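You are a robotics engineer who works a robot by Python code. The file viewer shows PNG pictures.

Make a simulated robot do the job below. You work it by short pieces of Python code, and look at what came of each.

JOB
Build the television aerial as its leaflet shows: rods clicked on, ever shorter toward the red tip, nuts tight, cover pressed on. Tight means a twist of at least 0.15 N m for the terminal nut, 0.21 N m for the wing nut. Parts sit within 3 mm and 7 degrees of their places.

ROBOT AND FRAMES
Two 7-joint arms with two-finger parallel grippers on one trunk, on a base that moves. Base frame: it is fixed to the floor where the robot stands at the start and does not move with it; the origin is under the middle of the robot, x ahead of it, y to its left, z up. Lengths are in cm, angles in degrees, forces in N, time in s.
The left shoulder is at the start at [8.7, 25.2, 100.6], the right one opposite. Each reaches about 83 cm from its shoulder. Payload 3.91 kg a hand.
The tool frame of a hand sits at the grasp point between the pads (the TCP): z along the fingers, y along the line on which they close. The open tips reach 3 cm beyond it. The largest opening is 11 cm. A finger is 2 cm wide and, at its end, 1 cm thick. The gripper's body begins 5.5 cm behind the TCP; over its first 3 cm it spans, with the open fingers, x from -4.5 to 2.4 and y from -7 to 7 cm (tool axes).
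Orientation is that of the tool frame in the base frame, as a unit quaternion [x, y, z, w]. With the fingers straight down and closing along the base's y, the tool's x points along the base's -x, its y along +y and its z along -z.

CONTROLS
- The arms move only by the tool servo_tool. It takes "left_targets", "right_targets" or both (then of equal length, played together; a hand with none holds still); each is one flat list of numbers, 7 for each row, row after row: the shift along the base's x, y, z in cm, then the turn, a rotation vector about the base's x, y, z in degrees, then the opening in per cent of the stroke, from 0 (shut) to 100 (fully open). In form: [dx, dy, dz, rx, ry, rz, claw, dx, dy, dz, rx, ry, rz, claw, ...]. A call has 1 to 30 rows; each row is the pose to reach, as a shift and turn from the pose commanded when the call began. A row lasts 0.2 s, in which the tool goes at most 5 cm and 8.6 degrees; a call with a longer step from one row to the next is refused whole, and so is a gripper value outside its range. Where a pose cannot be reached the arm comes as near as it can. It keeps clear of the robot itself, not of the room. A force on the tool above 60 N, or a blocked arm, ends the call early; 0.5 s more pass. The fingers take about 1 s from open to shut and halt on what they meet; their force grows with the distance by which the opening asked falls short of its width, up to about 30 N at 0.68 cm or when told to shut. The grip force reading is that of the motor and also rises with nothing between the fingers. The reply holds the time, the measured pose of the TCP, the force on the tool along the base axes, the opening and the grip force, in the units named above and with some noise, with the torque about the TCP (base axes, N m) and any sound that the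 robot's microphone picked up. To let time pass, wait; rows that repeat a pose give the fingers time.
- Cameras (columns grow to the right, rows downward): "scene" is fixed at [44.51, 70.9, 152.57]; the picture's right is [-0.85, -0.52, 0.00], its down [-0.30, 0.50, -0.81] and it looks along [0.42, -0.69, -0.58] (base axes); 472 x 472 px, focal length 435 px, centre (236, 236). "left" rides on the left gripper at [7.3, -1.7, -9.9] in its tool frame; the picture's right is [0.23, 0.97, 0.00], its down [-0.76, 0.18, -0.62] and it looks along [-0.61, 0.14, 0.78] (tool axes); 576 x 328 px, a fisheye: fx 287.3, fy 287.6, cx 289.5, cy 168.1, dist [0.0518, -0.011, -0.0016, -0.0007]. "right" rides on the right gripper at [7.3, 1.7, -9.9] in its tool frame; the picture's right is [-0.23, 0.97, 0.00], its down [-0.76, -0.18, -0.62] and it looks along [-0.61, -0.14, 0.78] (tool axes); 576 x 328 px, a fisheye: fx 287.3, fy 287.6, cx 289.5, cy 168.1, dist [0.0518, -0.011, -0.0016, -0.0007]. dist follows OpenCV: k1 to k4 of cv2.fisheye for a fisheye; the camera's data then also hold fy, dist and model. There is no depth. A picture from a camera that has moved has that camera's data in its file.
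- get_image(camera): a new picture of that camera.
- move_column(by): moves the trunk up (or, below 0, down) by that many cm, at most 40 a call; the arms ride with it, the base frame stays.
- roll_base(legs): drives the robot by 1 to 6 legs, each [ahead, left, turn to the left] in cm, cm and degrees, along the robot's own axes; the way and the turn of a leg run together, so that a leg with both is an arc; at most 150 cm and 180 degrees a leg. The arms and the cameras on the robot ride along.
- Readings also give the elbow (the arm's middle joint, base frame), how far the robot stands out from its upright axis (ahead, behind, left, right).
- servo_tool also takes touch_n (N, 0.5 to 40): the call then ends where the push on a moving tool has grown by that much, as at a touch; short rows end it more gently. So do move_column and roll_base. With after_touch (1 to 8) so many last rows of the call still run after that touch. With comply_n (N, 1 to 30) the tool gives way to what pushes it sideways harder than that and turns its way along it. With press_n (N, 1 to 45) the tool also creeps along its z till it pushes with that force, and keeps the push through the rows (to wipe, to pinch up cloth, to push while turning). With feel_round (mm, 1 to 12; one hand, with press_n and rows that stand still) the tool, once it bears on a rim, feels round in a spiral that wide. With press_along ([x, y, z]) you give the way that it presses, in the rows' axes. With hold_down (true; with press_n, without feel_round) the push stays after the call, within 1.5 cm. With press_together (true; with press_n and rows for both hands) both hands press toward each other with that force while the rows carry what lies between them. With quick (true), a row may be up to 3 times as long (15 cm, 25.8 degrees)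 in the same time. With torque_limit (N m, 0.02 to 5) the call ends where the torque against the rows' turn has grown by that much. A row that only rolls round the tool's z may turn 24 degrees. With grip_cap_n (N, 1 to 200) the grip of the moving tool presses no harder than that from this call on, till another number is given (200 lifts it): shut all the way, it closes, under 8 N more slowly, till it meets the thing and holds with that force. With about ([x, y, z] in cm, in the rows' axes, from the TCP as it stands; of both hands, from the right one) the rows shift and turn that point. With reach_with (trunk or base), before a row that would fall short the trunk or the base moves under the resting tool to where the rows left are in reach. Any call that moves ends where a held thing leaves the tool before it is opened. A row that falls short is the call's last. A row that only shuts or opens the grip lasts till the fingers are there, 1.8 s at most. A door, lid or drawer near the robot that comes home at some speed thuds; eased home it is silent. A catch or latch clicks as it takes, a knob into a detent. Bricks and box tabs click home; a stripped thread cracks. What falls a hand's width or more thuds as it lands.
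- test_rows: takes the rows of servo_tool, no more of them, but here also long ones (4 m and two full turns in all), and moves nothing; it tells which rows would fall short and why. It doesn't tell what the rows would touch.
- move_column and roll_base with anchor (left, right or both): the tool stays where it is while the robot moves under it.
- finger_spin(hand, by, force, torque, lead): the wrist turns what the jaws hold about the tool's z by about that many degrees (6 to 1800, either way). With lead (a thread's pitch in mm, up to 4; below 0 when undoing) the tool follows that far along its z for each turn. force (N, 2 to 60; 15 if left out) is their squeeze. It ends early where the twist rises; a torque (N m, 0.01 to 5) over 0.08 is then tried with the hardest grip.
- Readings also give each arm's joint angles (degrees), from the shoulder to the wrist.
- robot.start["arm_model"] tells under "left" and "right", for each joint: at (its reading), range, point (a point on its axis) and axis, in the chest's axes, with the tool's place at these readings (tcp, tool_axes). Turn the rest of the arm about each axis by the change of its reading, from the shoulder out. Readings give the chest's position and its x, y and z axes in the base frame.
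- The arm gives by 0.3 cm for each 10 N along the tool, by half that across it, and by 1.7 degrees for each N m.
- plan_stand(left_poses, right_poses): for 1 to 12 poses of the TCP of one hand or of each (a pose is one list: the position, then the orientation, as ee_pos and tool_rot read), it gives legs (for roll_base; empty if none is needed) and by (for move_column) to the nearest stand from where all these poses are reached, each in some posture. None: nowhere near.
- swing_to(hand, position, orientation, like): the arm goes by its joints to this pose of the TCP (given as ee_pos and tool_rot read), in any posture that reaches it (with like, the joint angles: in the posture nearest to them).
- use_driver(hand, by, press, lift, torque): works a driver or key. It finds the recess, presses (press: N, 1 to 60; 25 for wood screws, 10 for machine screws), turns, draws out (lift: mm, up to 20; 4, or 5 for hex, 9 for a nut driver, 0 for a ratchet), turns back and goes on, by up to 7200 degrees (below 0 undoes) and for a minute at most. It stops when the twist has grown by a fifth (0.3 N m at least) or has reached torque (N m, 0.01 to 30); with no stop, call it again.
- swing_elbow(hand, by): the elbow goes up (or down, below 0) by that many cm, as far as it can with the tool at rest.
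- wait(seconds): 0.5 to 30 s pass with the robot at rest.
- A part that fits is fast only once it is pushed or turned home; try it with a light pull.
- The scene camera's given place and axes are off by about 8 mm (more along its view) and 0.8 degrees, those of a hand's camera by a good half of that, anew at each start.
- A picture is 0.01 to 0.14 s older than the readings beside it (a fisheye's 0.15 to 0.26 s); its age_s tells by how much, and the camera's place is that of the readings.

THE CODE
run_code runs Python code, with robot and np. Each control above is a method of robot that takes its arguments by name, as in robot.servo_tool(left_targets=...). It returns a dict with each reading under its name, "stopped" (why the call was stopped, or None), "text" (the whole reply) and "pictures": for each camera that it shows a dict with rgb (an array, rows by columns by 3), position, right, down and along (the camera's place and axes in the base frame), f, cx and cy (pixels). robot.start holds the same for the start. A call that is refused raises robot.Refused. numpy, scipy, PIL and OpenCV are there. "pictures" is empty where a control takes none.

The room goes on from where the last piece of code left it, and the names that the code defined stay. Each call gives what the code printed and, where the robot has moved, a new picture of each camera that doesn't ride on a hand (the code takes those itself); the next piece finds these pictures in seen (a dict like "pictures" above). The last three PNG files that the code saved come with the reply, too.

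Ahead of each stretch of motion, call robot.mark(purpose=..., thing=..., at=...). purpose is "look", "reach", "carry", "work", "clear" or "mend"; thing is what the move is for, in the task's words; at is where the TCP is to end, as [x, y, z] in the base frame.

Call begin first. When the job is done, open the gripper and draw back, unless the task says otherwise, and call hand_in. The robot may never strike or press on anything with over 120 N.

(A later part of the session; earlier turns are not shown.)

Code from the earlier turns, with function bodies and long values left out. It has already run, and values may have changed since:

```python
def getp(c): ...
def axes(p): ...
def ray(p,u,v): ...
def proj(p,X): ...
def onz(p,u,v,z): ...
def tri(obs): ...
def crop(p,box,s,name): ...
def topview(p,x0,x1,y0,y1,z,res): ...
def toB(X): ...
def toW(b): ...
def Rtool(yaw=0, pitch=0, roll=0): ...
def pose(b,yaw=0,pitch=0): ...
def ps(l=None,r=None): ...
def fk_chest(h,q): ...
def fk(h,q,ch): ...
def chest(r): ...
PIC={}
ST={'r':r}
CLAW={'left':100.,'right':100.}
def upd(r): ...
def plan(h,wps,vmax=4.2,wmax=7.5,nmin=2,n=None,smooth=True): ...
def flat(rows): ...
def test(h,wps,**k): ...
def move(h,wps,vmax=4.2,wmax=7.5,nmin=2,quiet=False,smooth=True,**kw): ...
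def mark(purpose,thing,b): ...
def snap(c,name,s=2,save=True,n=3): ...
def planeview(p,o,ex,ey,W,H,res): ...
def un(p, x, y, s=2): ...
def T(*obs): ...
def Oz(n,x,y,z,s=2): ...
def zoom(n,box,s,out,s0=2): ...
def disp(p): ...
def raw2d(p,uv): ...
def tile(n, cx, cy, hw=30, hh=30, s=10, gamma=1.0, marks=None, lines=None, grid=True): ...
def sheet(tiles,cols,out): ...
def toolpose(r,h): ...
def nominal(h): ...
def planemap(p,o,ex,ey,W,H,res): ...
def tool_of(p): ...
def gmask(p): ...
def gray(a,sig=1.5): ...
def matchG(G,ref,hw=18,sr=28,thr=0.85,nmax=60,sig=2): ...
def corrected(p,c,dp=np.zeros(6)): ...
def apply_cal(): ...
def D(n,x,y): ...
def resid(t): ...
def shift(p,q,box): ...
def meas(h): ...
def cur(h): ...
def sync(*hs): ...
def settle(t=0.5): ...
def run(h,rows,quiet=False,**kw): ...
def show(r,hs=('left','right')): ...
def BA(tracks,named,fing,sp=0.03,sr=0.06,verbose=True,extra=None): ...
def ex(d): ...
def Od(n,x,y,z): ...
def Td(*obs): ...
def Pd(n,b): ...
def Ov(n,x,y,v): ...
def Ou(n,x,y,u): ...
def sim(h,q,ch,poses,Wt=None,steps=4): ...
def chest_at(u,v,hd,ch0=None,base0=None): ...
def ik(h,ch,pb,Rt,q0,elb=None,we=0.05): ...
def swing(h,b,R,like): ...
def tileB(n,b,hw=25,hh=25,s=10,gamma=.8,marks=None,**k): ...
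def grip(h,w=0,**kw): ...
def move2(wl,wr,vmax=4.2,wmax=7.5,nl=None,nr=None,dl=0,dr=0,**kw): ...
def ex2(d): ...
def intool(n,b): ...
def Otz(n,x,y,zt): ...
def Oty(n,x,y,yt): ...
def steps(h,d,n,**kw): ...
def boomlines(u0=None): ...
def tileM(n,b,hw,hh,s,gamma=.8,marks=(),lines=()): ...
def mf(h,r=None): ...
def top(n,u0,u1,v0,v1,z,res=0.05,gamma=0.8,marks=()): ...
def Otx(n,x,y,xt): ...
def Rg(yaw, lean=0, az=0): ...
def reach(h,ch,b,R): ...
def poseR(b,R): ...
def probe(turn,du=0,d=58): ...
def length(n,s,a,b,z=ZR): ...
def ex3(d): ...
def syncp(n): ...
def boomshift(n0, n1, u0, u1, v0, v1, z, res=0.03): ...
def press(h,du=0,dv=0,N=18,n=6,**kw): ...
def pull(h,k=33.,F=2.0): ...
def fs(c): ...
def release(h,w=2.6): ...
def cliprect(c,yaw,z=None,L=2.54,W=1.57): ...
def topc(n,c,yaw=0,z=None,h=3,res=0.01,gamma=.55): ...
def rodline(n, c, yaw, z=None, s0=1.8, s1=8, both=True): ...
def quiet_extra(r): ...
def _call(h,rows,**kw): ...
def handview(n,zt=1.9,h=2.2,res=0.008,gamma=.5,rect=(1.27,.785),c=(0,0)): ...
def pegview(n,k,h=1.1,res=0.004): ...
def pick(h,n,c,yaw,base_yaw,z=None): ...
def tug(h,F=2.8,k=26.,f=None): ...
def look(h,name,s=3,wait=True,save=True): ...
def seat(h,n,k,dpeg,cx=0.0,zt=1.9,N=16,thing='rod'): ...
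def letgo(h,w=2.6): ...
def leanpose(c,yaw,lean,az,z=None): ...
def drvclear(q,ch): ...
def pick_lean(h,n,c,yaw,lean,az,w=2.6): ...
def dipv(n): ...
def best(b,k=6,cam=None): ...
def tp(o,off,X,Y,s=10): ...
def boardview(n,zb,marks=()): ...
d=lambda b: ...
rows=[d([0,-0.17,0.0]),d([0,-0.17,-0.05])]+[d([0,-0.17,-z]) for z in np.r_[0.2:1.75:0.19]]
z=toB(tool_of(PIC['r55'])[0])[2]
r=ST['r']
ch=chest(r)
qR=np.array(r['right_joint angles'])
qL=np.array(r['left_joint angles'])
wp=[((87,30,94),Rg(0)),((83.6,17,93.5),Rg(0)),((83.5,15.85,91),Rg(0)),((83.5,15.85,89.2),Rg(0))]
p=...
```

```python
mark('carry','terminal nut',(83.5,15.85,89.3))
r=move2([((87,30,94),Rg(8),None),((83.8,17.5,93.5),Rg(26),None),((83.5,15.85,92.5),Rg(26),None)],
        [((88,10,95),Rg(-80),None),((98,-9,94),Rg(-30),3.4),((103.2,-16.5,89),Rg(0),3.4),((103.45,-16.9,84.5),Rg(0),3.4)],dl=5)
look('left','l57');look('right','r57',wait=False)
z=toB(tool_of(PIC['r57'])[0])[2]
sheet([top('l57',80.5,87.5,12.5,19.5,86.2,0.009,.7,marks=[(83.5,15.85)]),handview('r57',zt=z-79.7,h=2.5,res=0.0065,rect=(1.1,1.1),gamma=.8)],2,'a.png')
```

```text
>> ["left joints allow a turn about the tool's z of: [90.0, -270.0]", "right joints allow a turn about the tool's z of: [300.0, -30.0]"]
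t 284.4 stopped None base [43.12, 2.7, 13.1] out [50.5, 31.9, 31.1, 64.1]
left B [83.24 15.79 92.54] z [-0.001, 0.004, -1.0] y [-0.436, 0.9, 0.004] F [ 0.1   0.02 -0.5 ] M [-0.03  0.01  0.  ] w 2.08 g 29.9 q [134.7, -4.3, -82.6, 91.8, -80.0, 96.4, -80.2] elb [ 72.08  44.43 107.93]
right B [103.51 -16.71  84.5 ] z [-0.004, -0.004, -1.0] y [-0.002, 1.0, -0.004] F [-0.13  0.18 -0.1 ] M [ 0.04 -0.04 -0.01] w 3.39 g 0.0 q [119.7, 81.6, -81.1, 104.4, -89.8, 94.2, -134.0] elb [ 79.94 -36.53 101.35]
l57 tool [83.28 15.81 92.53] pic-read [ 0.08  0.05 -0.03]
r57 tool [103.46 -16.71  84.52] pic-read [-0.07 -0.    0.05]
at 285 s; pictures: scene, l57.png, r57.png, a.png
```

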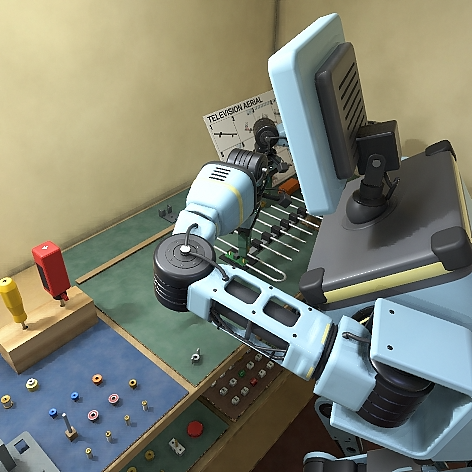

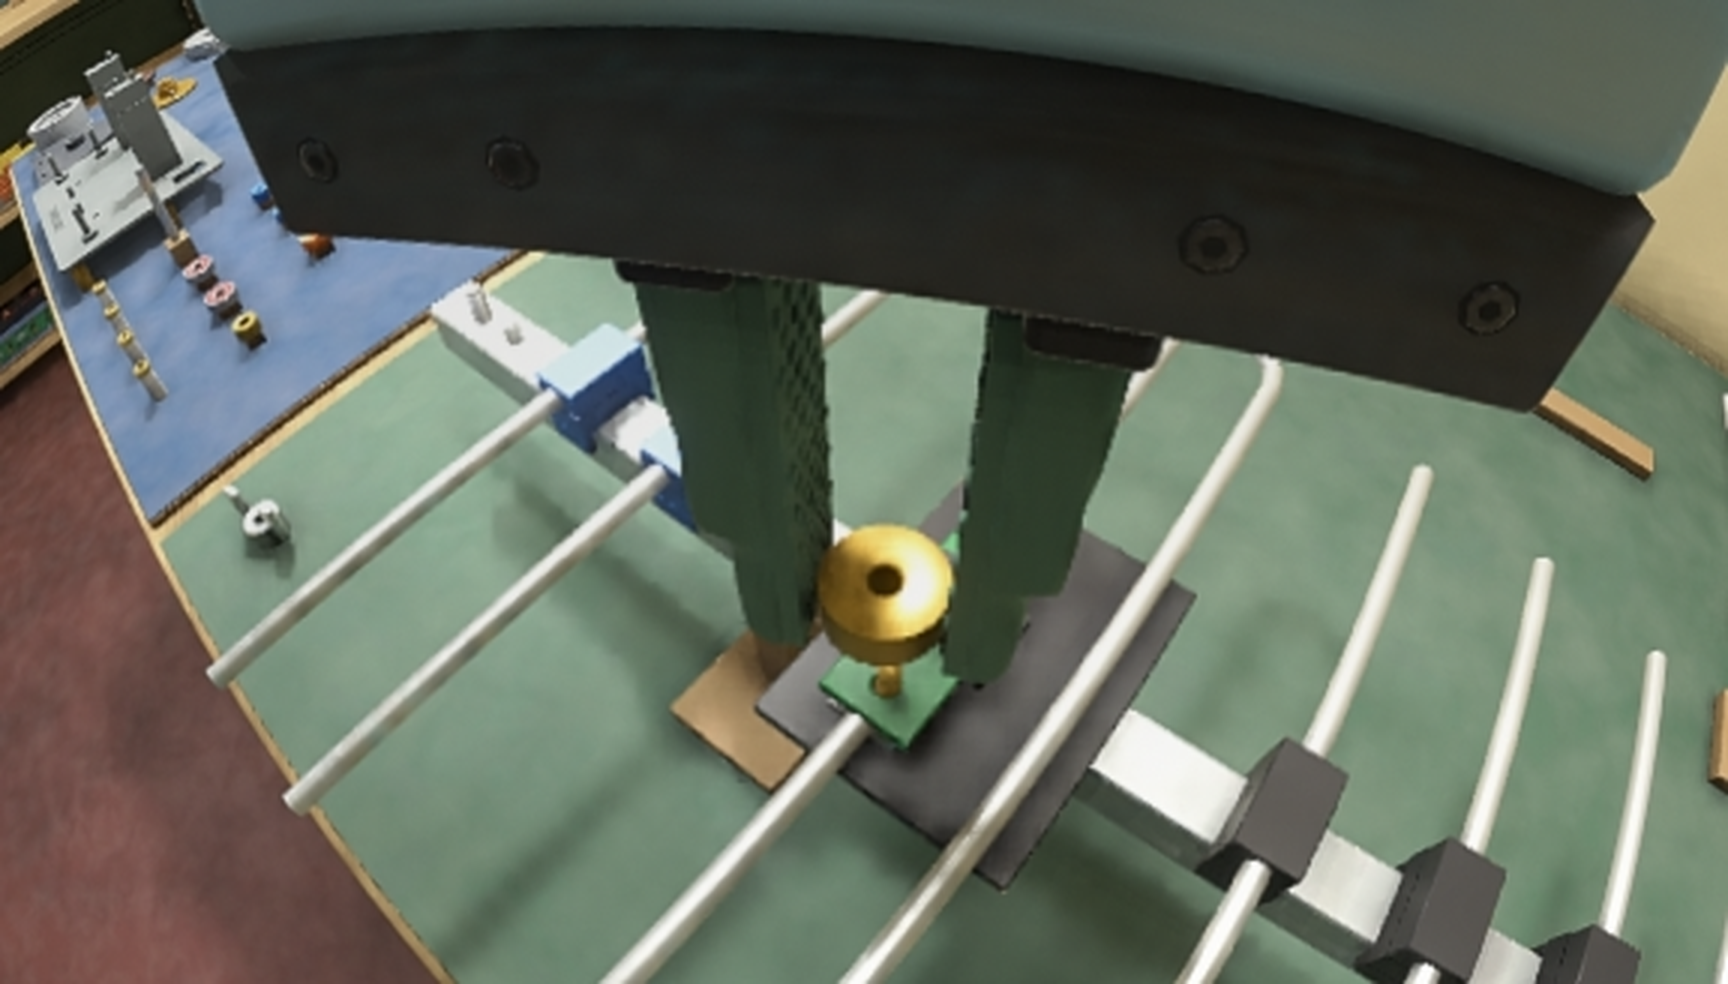

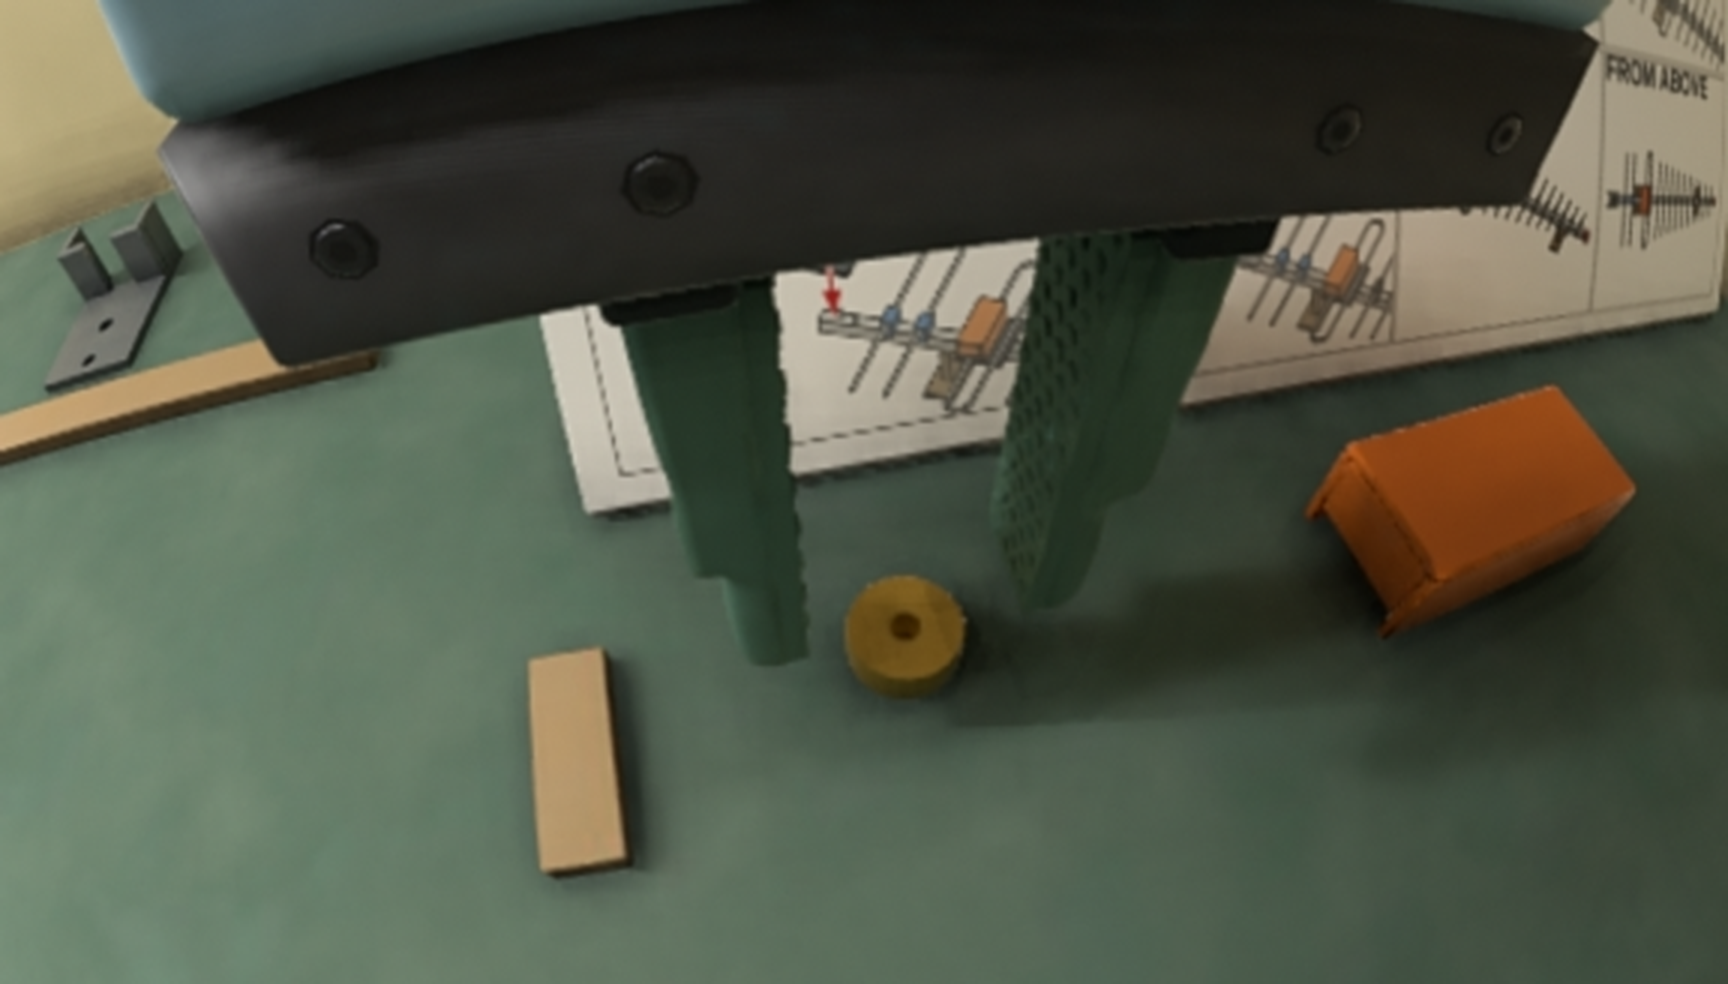

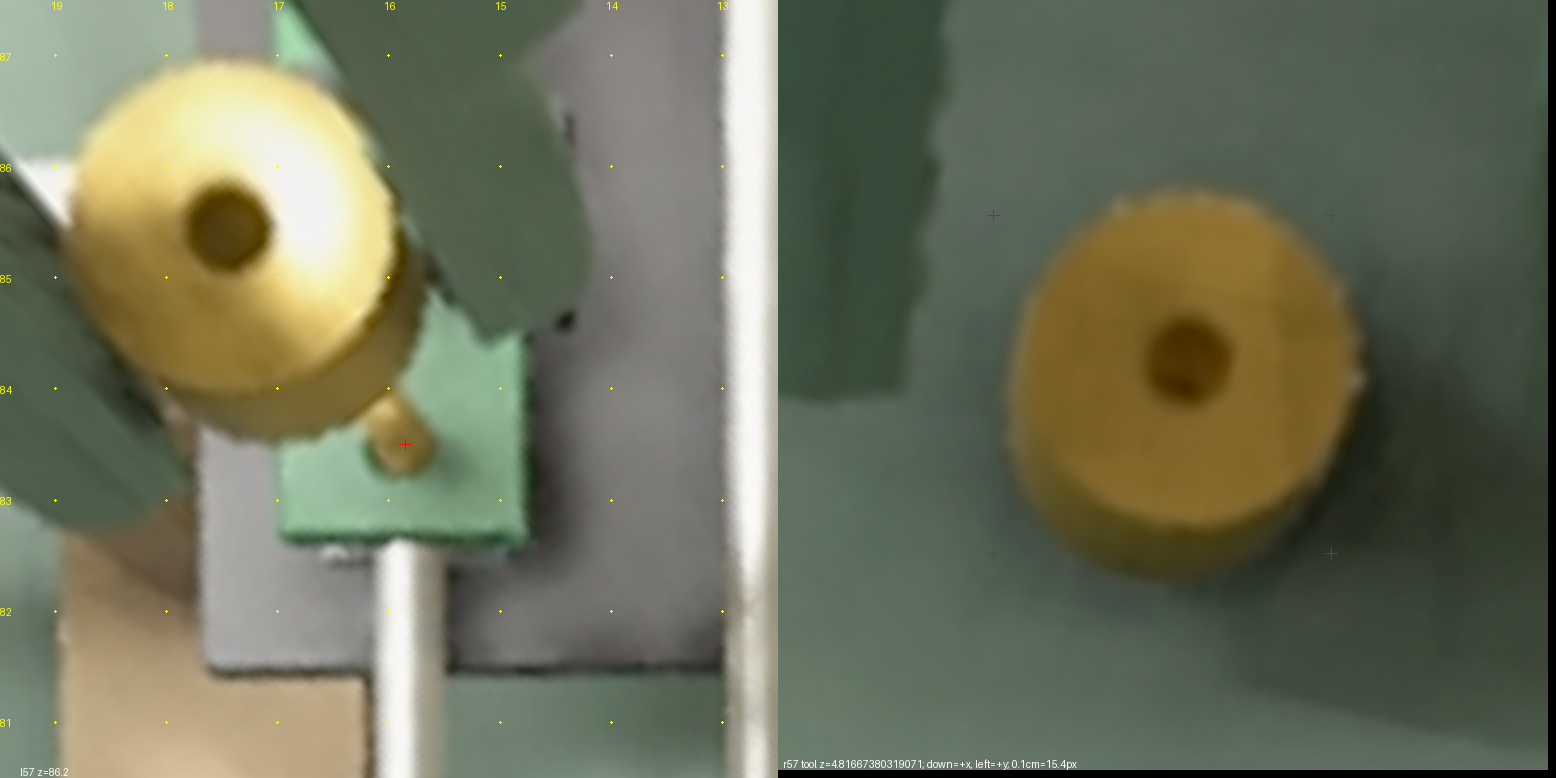

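```python
syncp('l57');p=cur('left')[0];print(p)
r=move('left',[(p+[0.25,0.09,-0.8],None,None),(p+[0.25,0.09,-2.0],None,None)],vmax=0.8,touch_n=3)
look('left','l58')
sheet([top(n,80.5,87.5,12.5,19.5,86.2,0.009,.7,marks=[(83.47,15.87)]) for n in ('l57','l58')],2,'a.png')
```

```text
[83.28 15.81 92.53]
t 286.1 stopped None base [43.12, 2.7, 13.1] out [50.5, 31.9, 31.1, 64.1]
left B [83.81 15.95 90.61] z [-0.001, 0.004, -1.0] y [-0.436, 0.9, 0.004] F [ 0.56  0.3  -0.7 ] M [0.03 0.02 0.  ] w 2.08 g 29.4 q [132.9, -4.3, -84.3, 91.8, -81.8, 95.0, -80.6] elb [ 72.21  44.26 106.68]
l58 tool [83.74 15.95 90.65] pic-read [-0.14  0.01  0.02]
at 287 s; pictures: scene, l58.png, a.png
```

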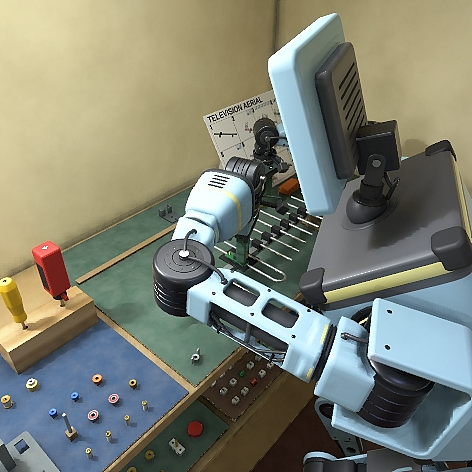

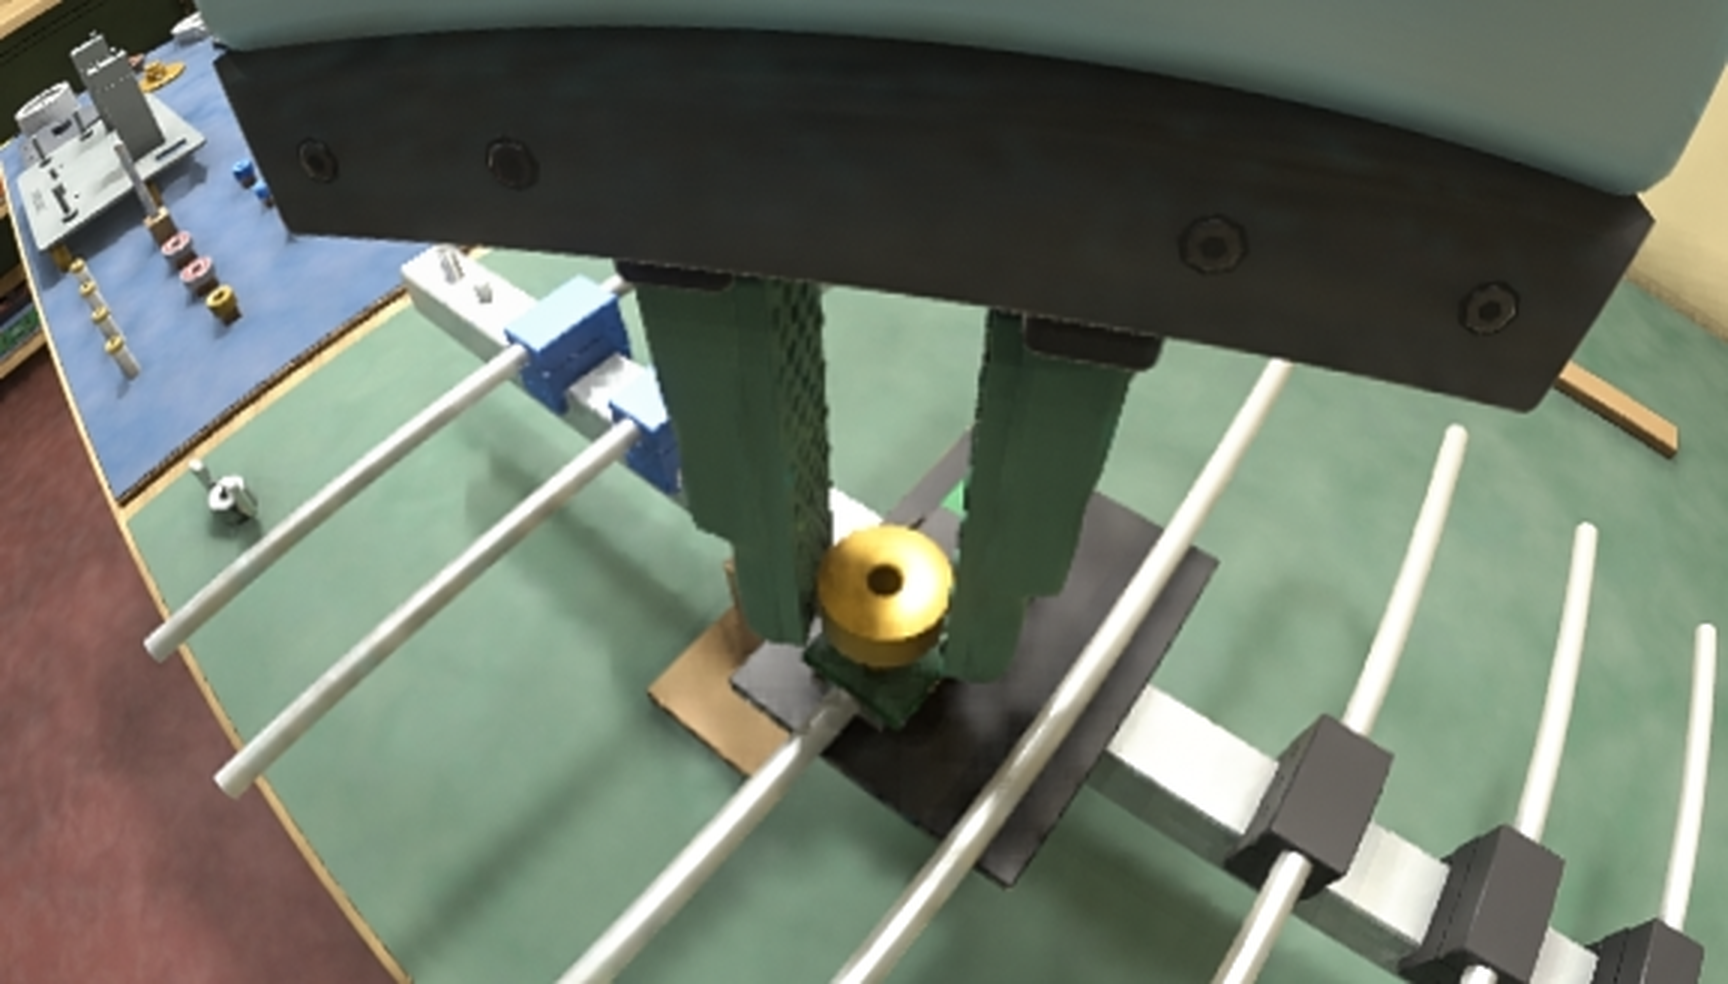

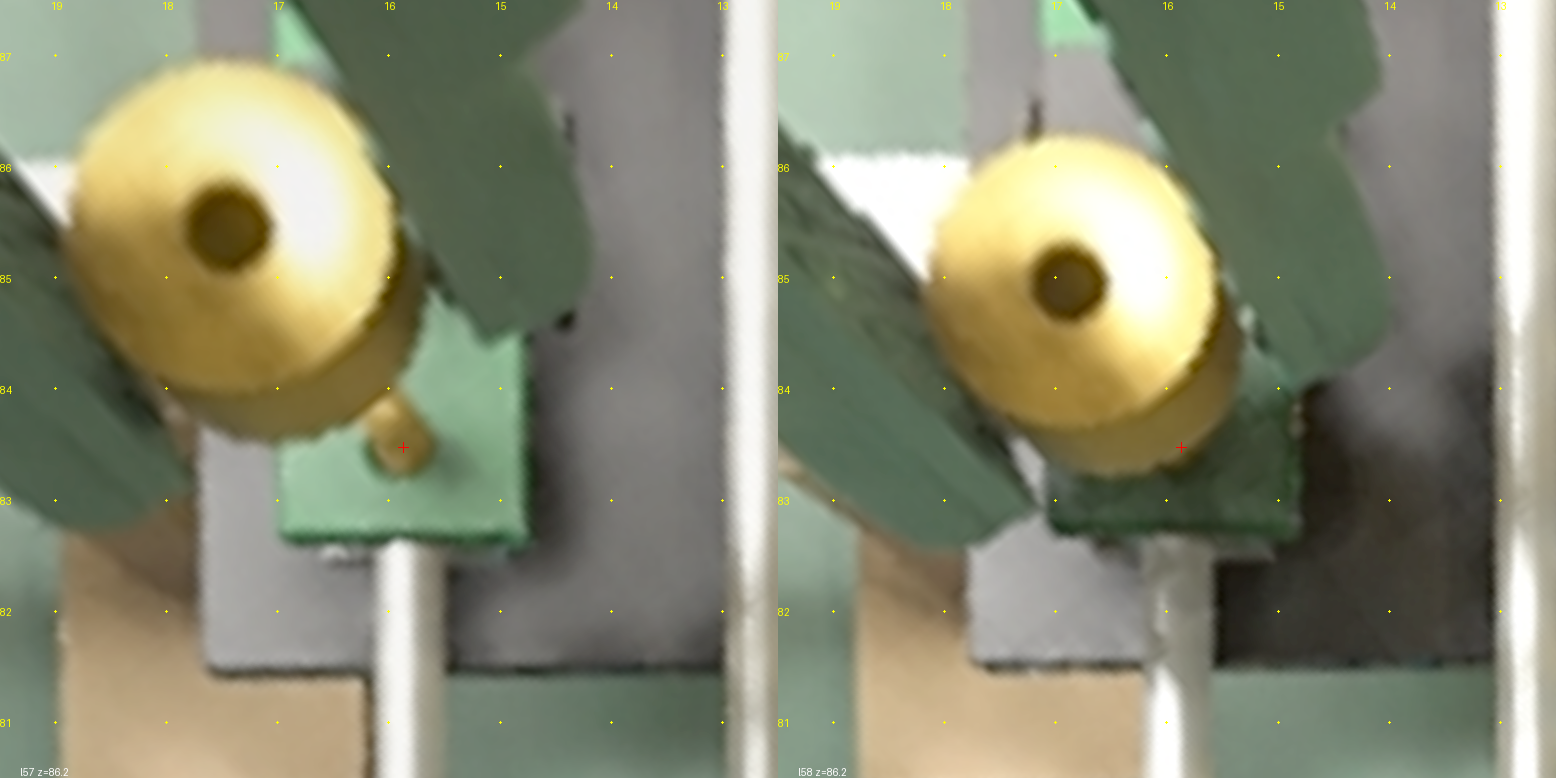

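```python
d=lambda b,h='left':list(toW(b))+[0,0,0,CLAW[h]]
rows=[d([-0.18,0.02,-0.1])]+[d([-0.18,0.02,-z]) for z in np.r_[0.25:1.6:0.17]]
r=run('left',rows,touch_n=3.5)
look('left','l59');print(mf('left'))
sheet([top(n,80.5,87.5,12.5,19.5,86.2,0.009,.7,marks=[(83.47,15.87)]) for n in ('l57','l59')],2,'a.png')
```

```text
>> ["stopped in row 7 (left hand): the force on the tool changed by as much as was asked; the commanded pose now lies on the row's line, as far along as the tool got"]
t 288.5 stopped stopped in row 7 (left hand): the force on the tool changed by as much as was asked; the commanded pose now lies on the row's line, as far along as the tool got base [43.12, 2.7, 13.1] out [50.5, 31.9, 31.0, 64.1]
left B [83.57 15.87 89.83] z [0.004, 0.001, -1.0] y [-0.438, 0.899, -0.001] F [ 1.88 -2.   -0.2 ] M [-0.02 -0.07  0.02] w 2.08 g 30.1 q [132.2, -4.0, -84.9, 92.6, -82.6, 94.3, -80.2] elb [ 72.45  44.53 106.33]
l59 tool [83.57 15.84 89.83] pic-read [-0.01 -0.06  0.  ]
[ 2.45 -1.84  0.35]
at 289 s; pictures: scene, l59.png, a.png
```

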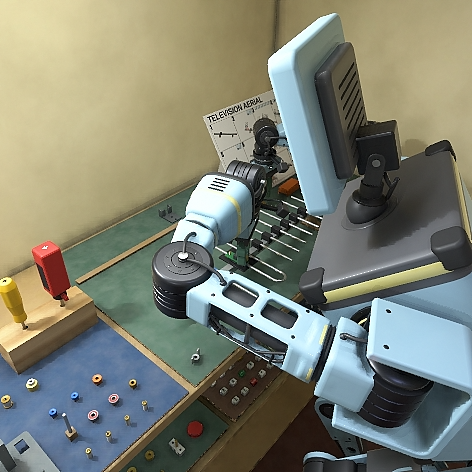

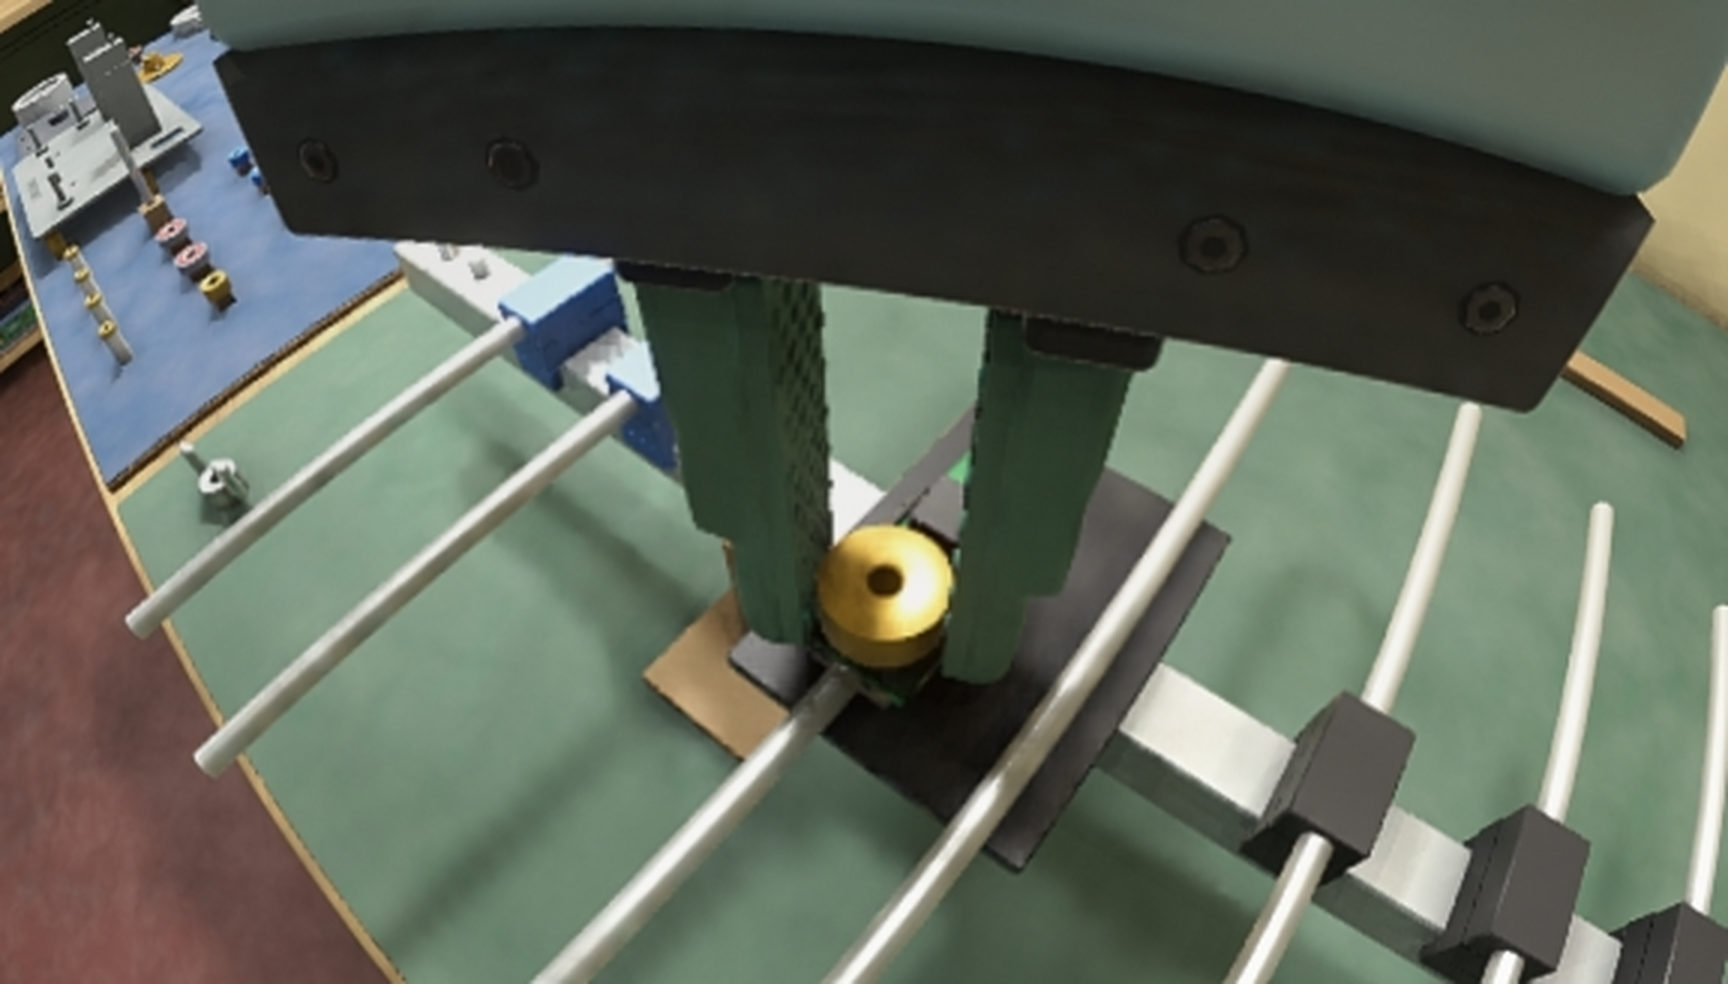

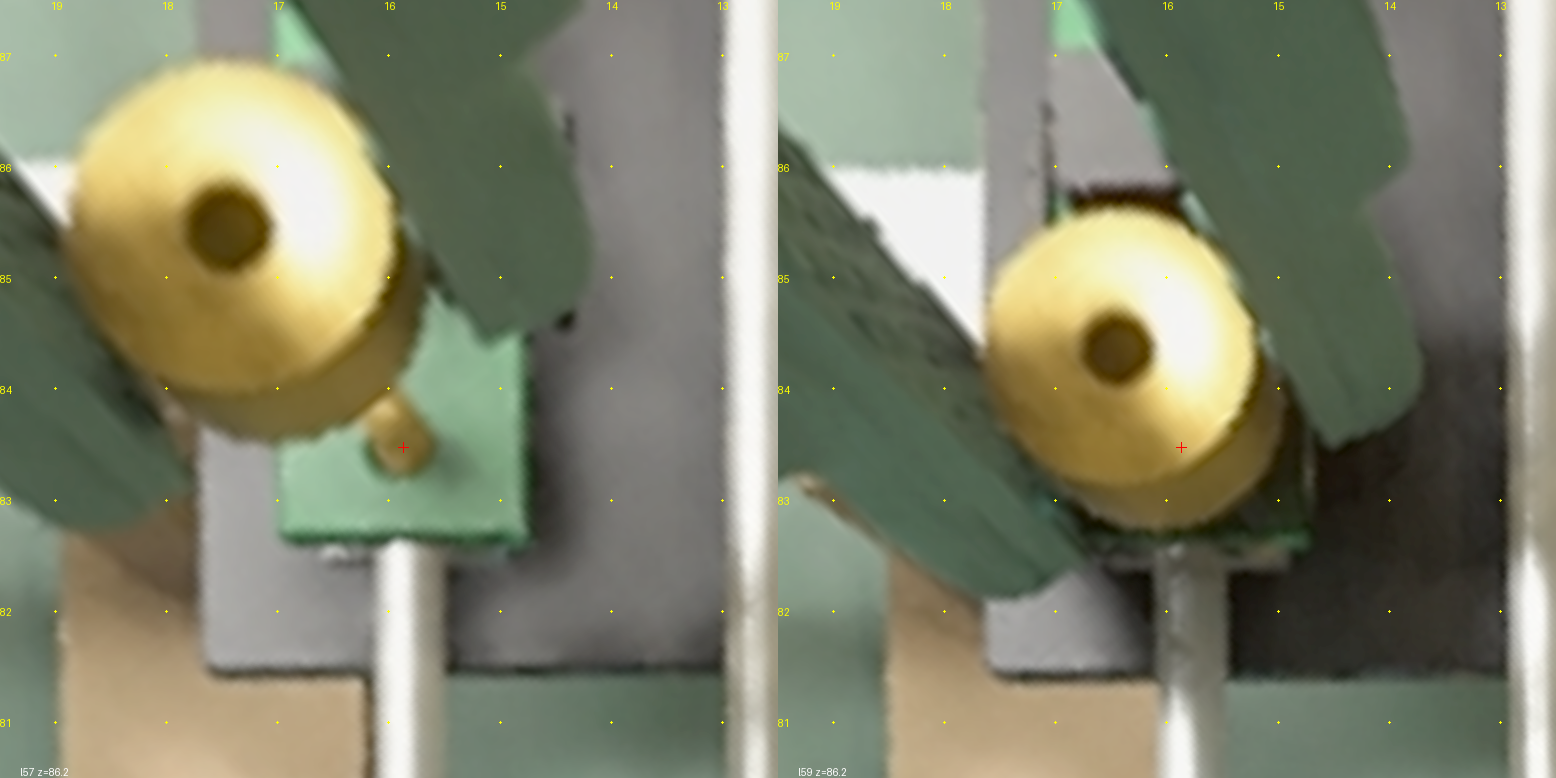

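```python
mark('work','terminal nut',(83.57,15.85,89.3))
def stroke(h,ang,n=4,sh=(0,0,0),**kw):
    s=list(toW(sh));rows=[s+[0,0,ang*(i+1)/n,CLAW[h]] for i in range(n)]
    return run(h,rows,quiet=True,**kw)
def yawof(h):
    y=toB(meas(h)[1].as_matrix()[:,1]);return np.degrees(np.arctan2(-y[0],y[1]))
def st(h,tag=''):
    r=ST['r'];print(tag,'t',r['time_s'],'p',toB(r[h+'_ee_pos']),'yaw',round(yawof(h),1),'F',toB(r[h+'_ft_force']),'M',toB(r[h+'_moment']),'w',r[h+'_width'],'g',r[h+'_grip_force'])
r=press('left',0.04,-0.03,N=4,n=3);st('left','pressed')
r=stroke('left',-52,4,press_n=4,torque_limit=0.12);st('left','stroke')
look('left','l60');st('left');print(mf('left'))
```

```text
t 289.7 stopped None base [43.12, 2.7, 13.1] out [50.5, 31.9, 31.1, 64.1]
left B [83.57 15.87 89.83] z [0.006, 0.002, -1.0] y [-0.44, 0.898, -0.001] F [ 4.39 -0.14  5.1 ] M [ 0.    0.   -0.06] w 2.08 g 29.5 q [132.2, -4.1, -84.9, 92.6, -82.7, 94.2, -80.1] elb [ 72.23  44.55 106.42]
meanF [ 4.17 -0.76  4.62]
pressed t 289.7 p [83.57 15.87 89.83] yaw 26.1 F [ 4.39 -0.14  5.1 ] M [ 0.    0.   -0.06] w 2.08 g 29.5
stroke t 291.0 p [83.67 15.93 89.99] yaw -25.9 F [ 1.01 -2.26  2.8 ] M [-0.09 -0.1   0.04] w 2.07 g 29.7
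l60 tool [83.65 15.91 89.94] pic-read [-0.06 -0.04 -0.09]
 t 291.5 p [83.67 15.93 89.99] yaw -25.9 F [ 2.28 -2.54  1.9 ] M [-0.1  -0.06  0.05] w 2.07 g 29.7
[ 1.74 -1.79  2.2 ]
at 291 s; pictures: scene, l60.png
```

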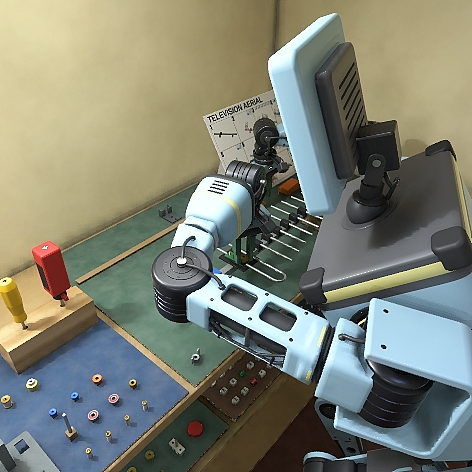

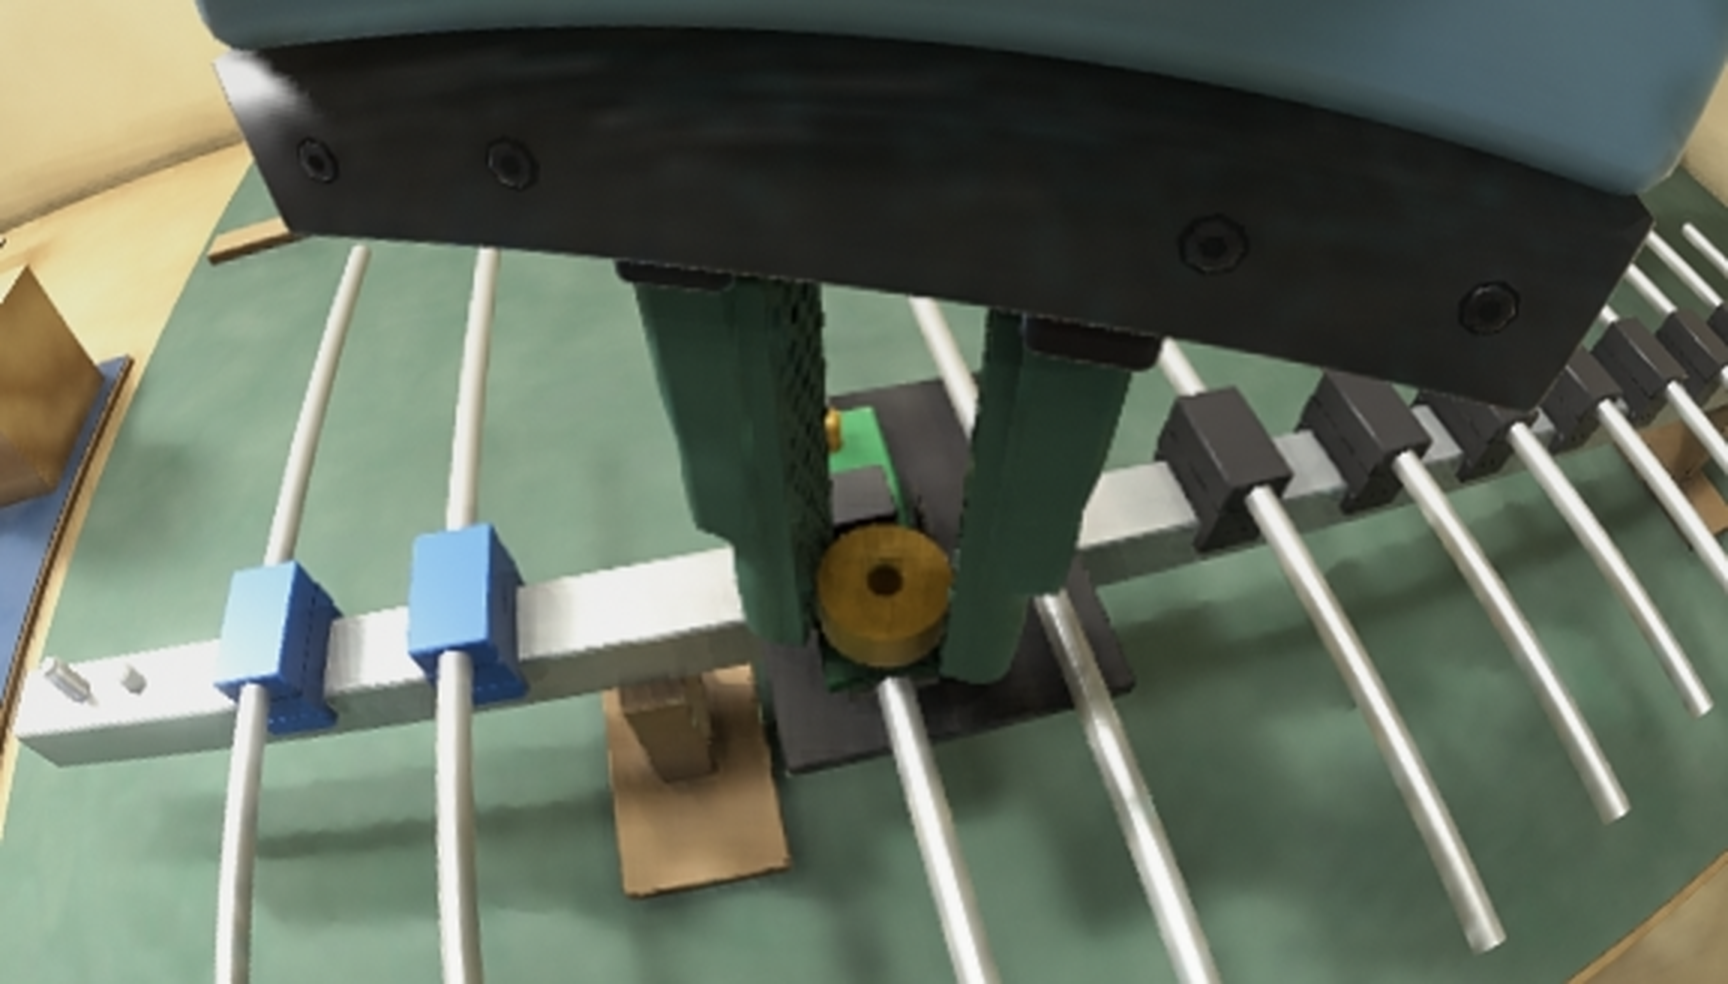

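```python
def strokes(h,k,ang=52,wo=2.9,wc=1.85,dz=0,sh=(0,0,0),nrow=3,**kw):
    # starts at the end of a stroke (gripping or open); k times: open, back, shut, turn clockwise
    rows=[];o=wo/11*100;c=wc/11*100;z=0;s=toW(sh)
    for i in range(k):
        if not(i==0 and CLAW[h]>=o-1): rows.append([s[0]*(i>0),s[1]*(i>0),z,0,0,0,o])
        for j in range(nrow): rows.append([s[0],s[1],z,0,0,ang*(j+1)/nrow,o])
        rows.append([s[0],s[1],z,0,0,ang,c])
        for j in range(nrow):
            z-=dz/nrow;rows.append([s[0],s[1],z,0,0,ang*(1-(j+1)/nrow),c])
    return run(h,rows,quiet=True,**kw)
r=strokes('left',3,sh=(0.03,-0.03,0),torque_limit=0.1);st('left')
look('left','l61');print(mf('left'))
sheet([handview(n,zt=2.1,h=3.2,res=0.008,rect=(1.1,1.1),gamma=.6) for n in('l60','l61')],2,'a.png')
```

```text
t 299.5 p [83.47 15.92 89.66] yaw -26.1 F [0.59 0.1  1.9 ] M [ 0.01 -0.02  0.01] w 2.13 g 11.7
l61 tool [83.52 15.81 89.69] pic-read [ 0.09 -0.22  0.06]
[-0.36  0.69  2.36]
at 300 s; pictures: scene, l61.png, a.png
```

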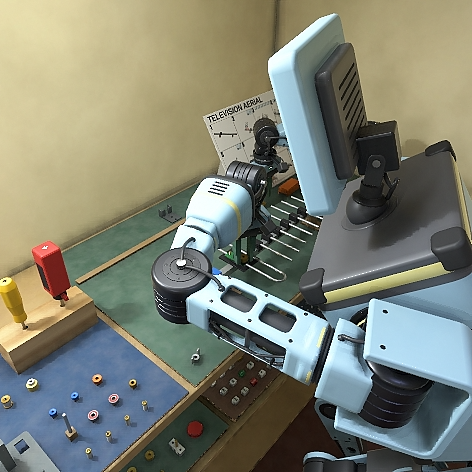

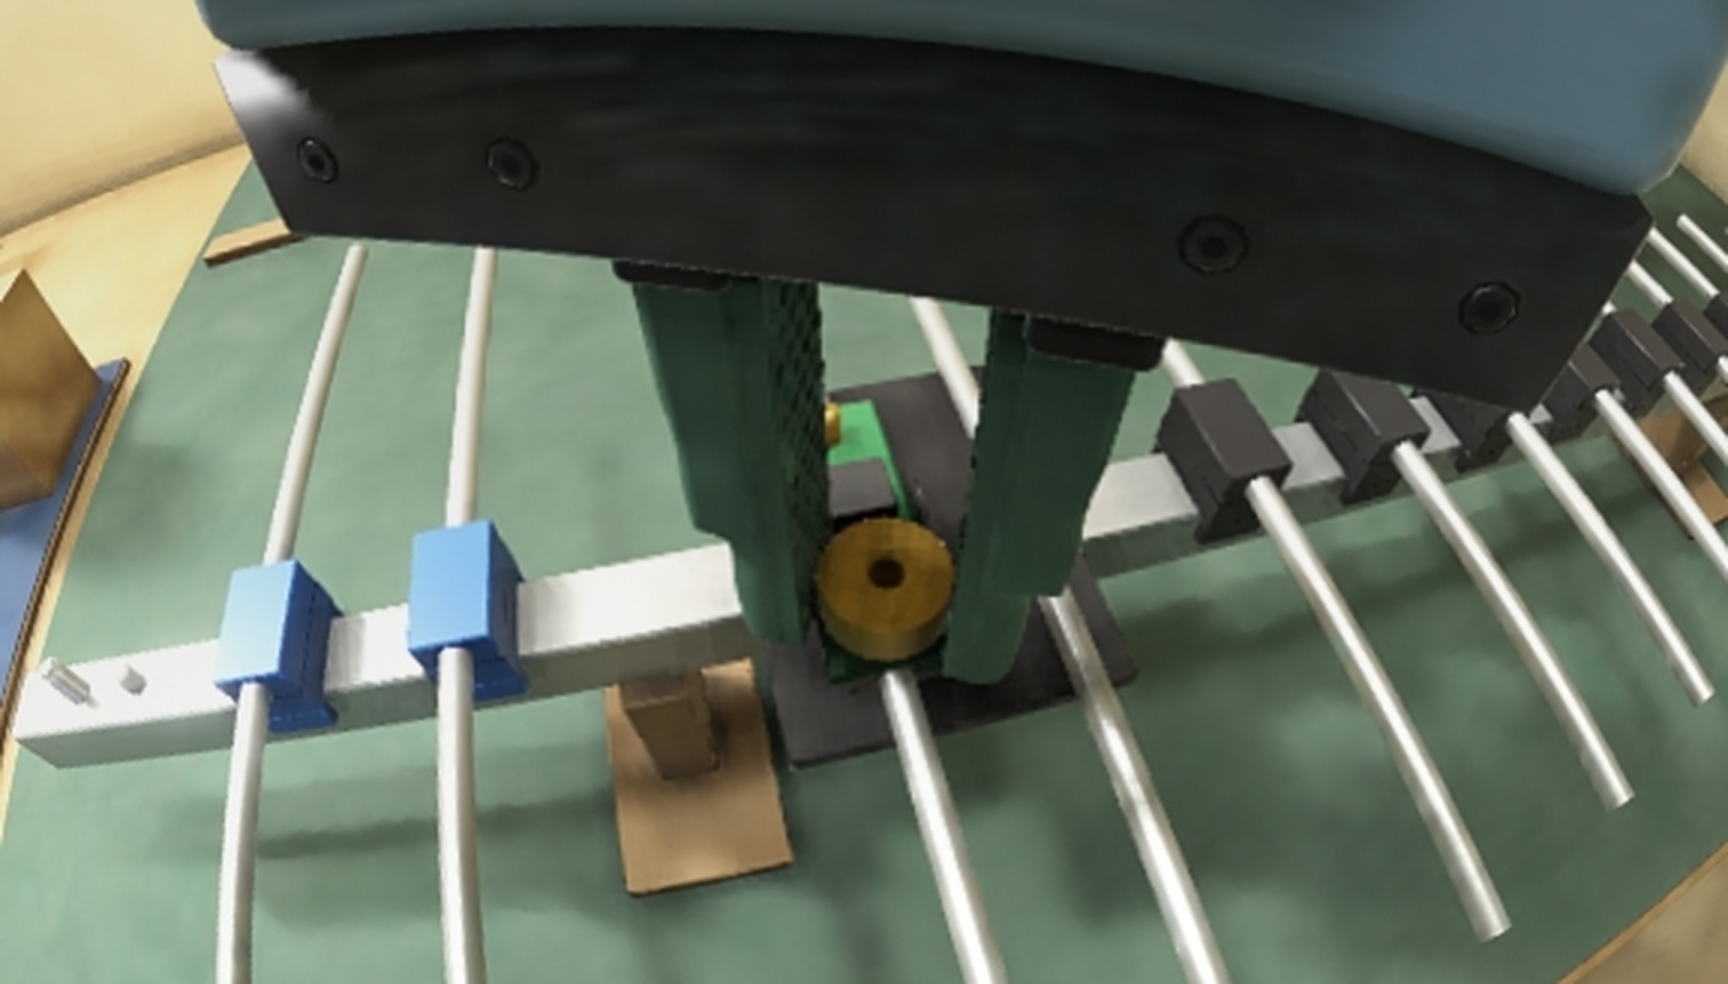

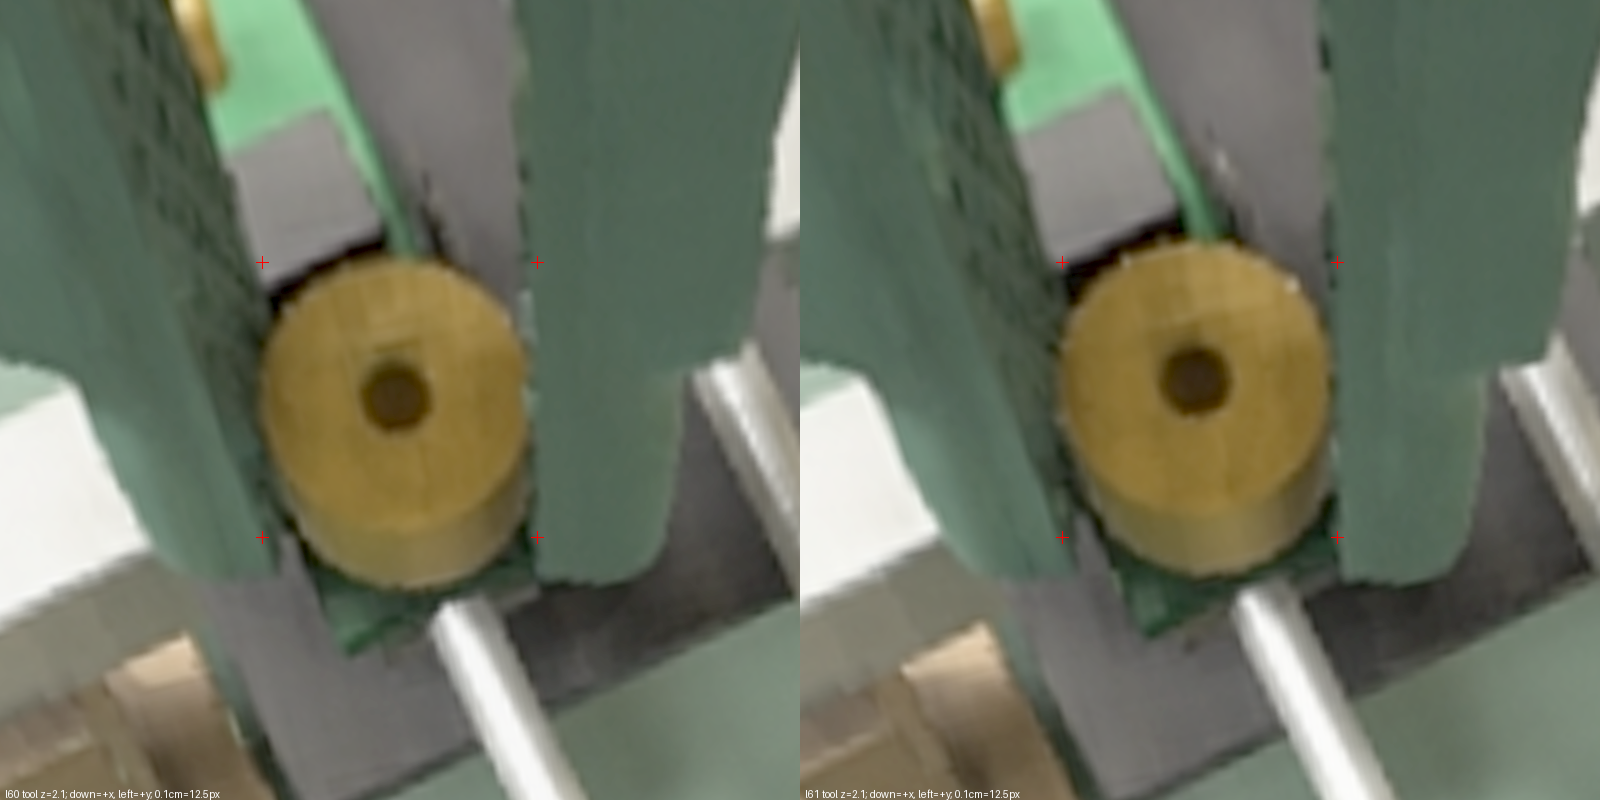

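```python
print(tug('left',F=2.5,f=2.3));st('left')
look('left','l62',save=False)
sheet([handview(n,zt=2.1,h=3.2,res=0.008,rect=(1.1,1.1),gamma=.6) for n in('l61','l62')],2,'a.png')
```

```text
tug [ 0.58  0.22 -2.14] rose 0.0 z 89.66
True
 t 300.7 p [83.48 15.92 89.66] yaw -26.1 F [-0.38 -0.17 -2.5 ] M [ 0.03 -0.01  0.01] w 2.13 g 11.8
l62 tool [83.53 15.81 89.69] pic-read [ 0.09 -0.22  0.06]
at 301 s; pictures: scene, a.png
```

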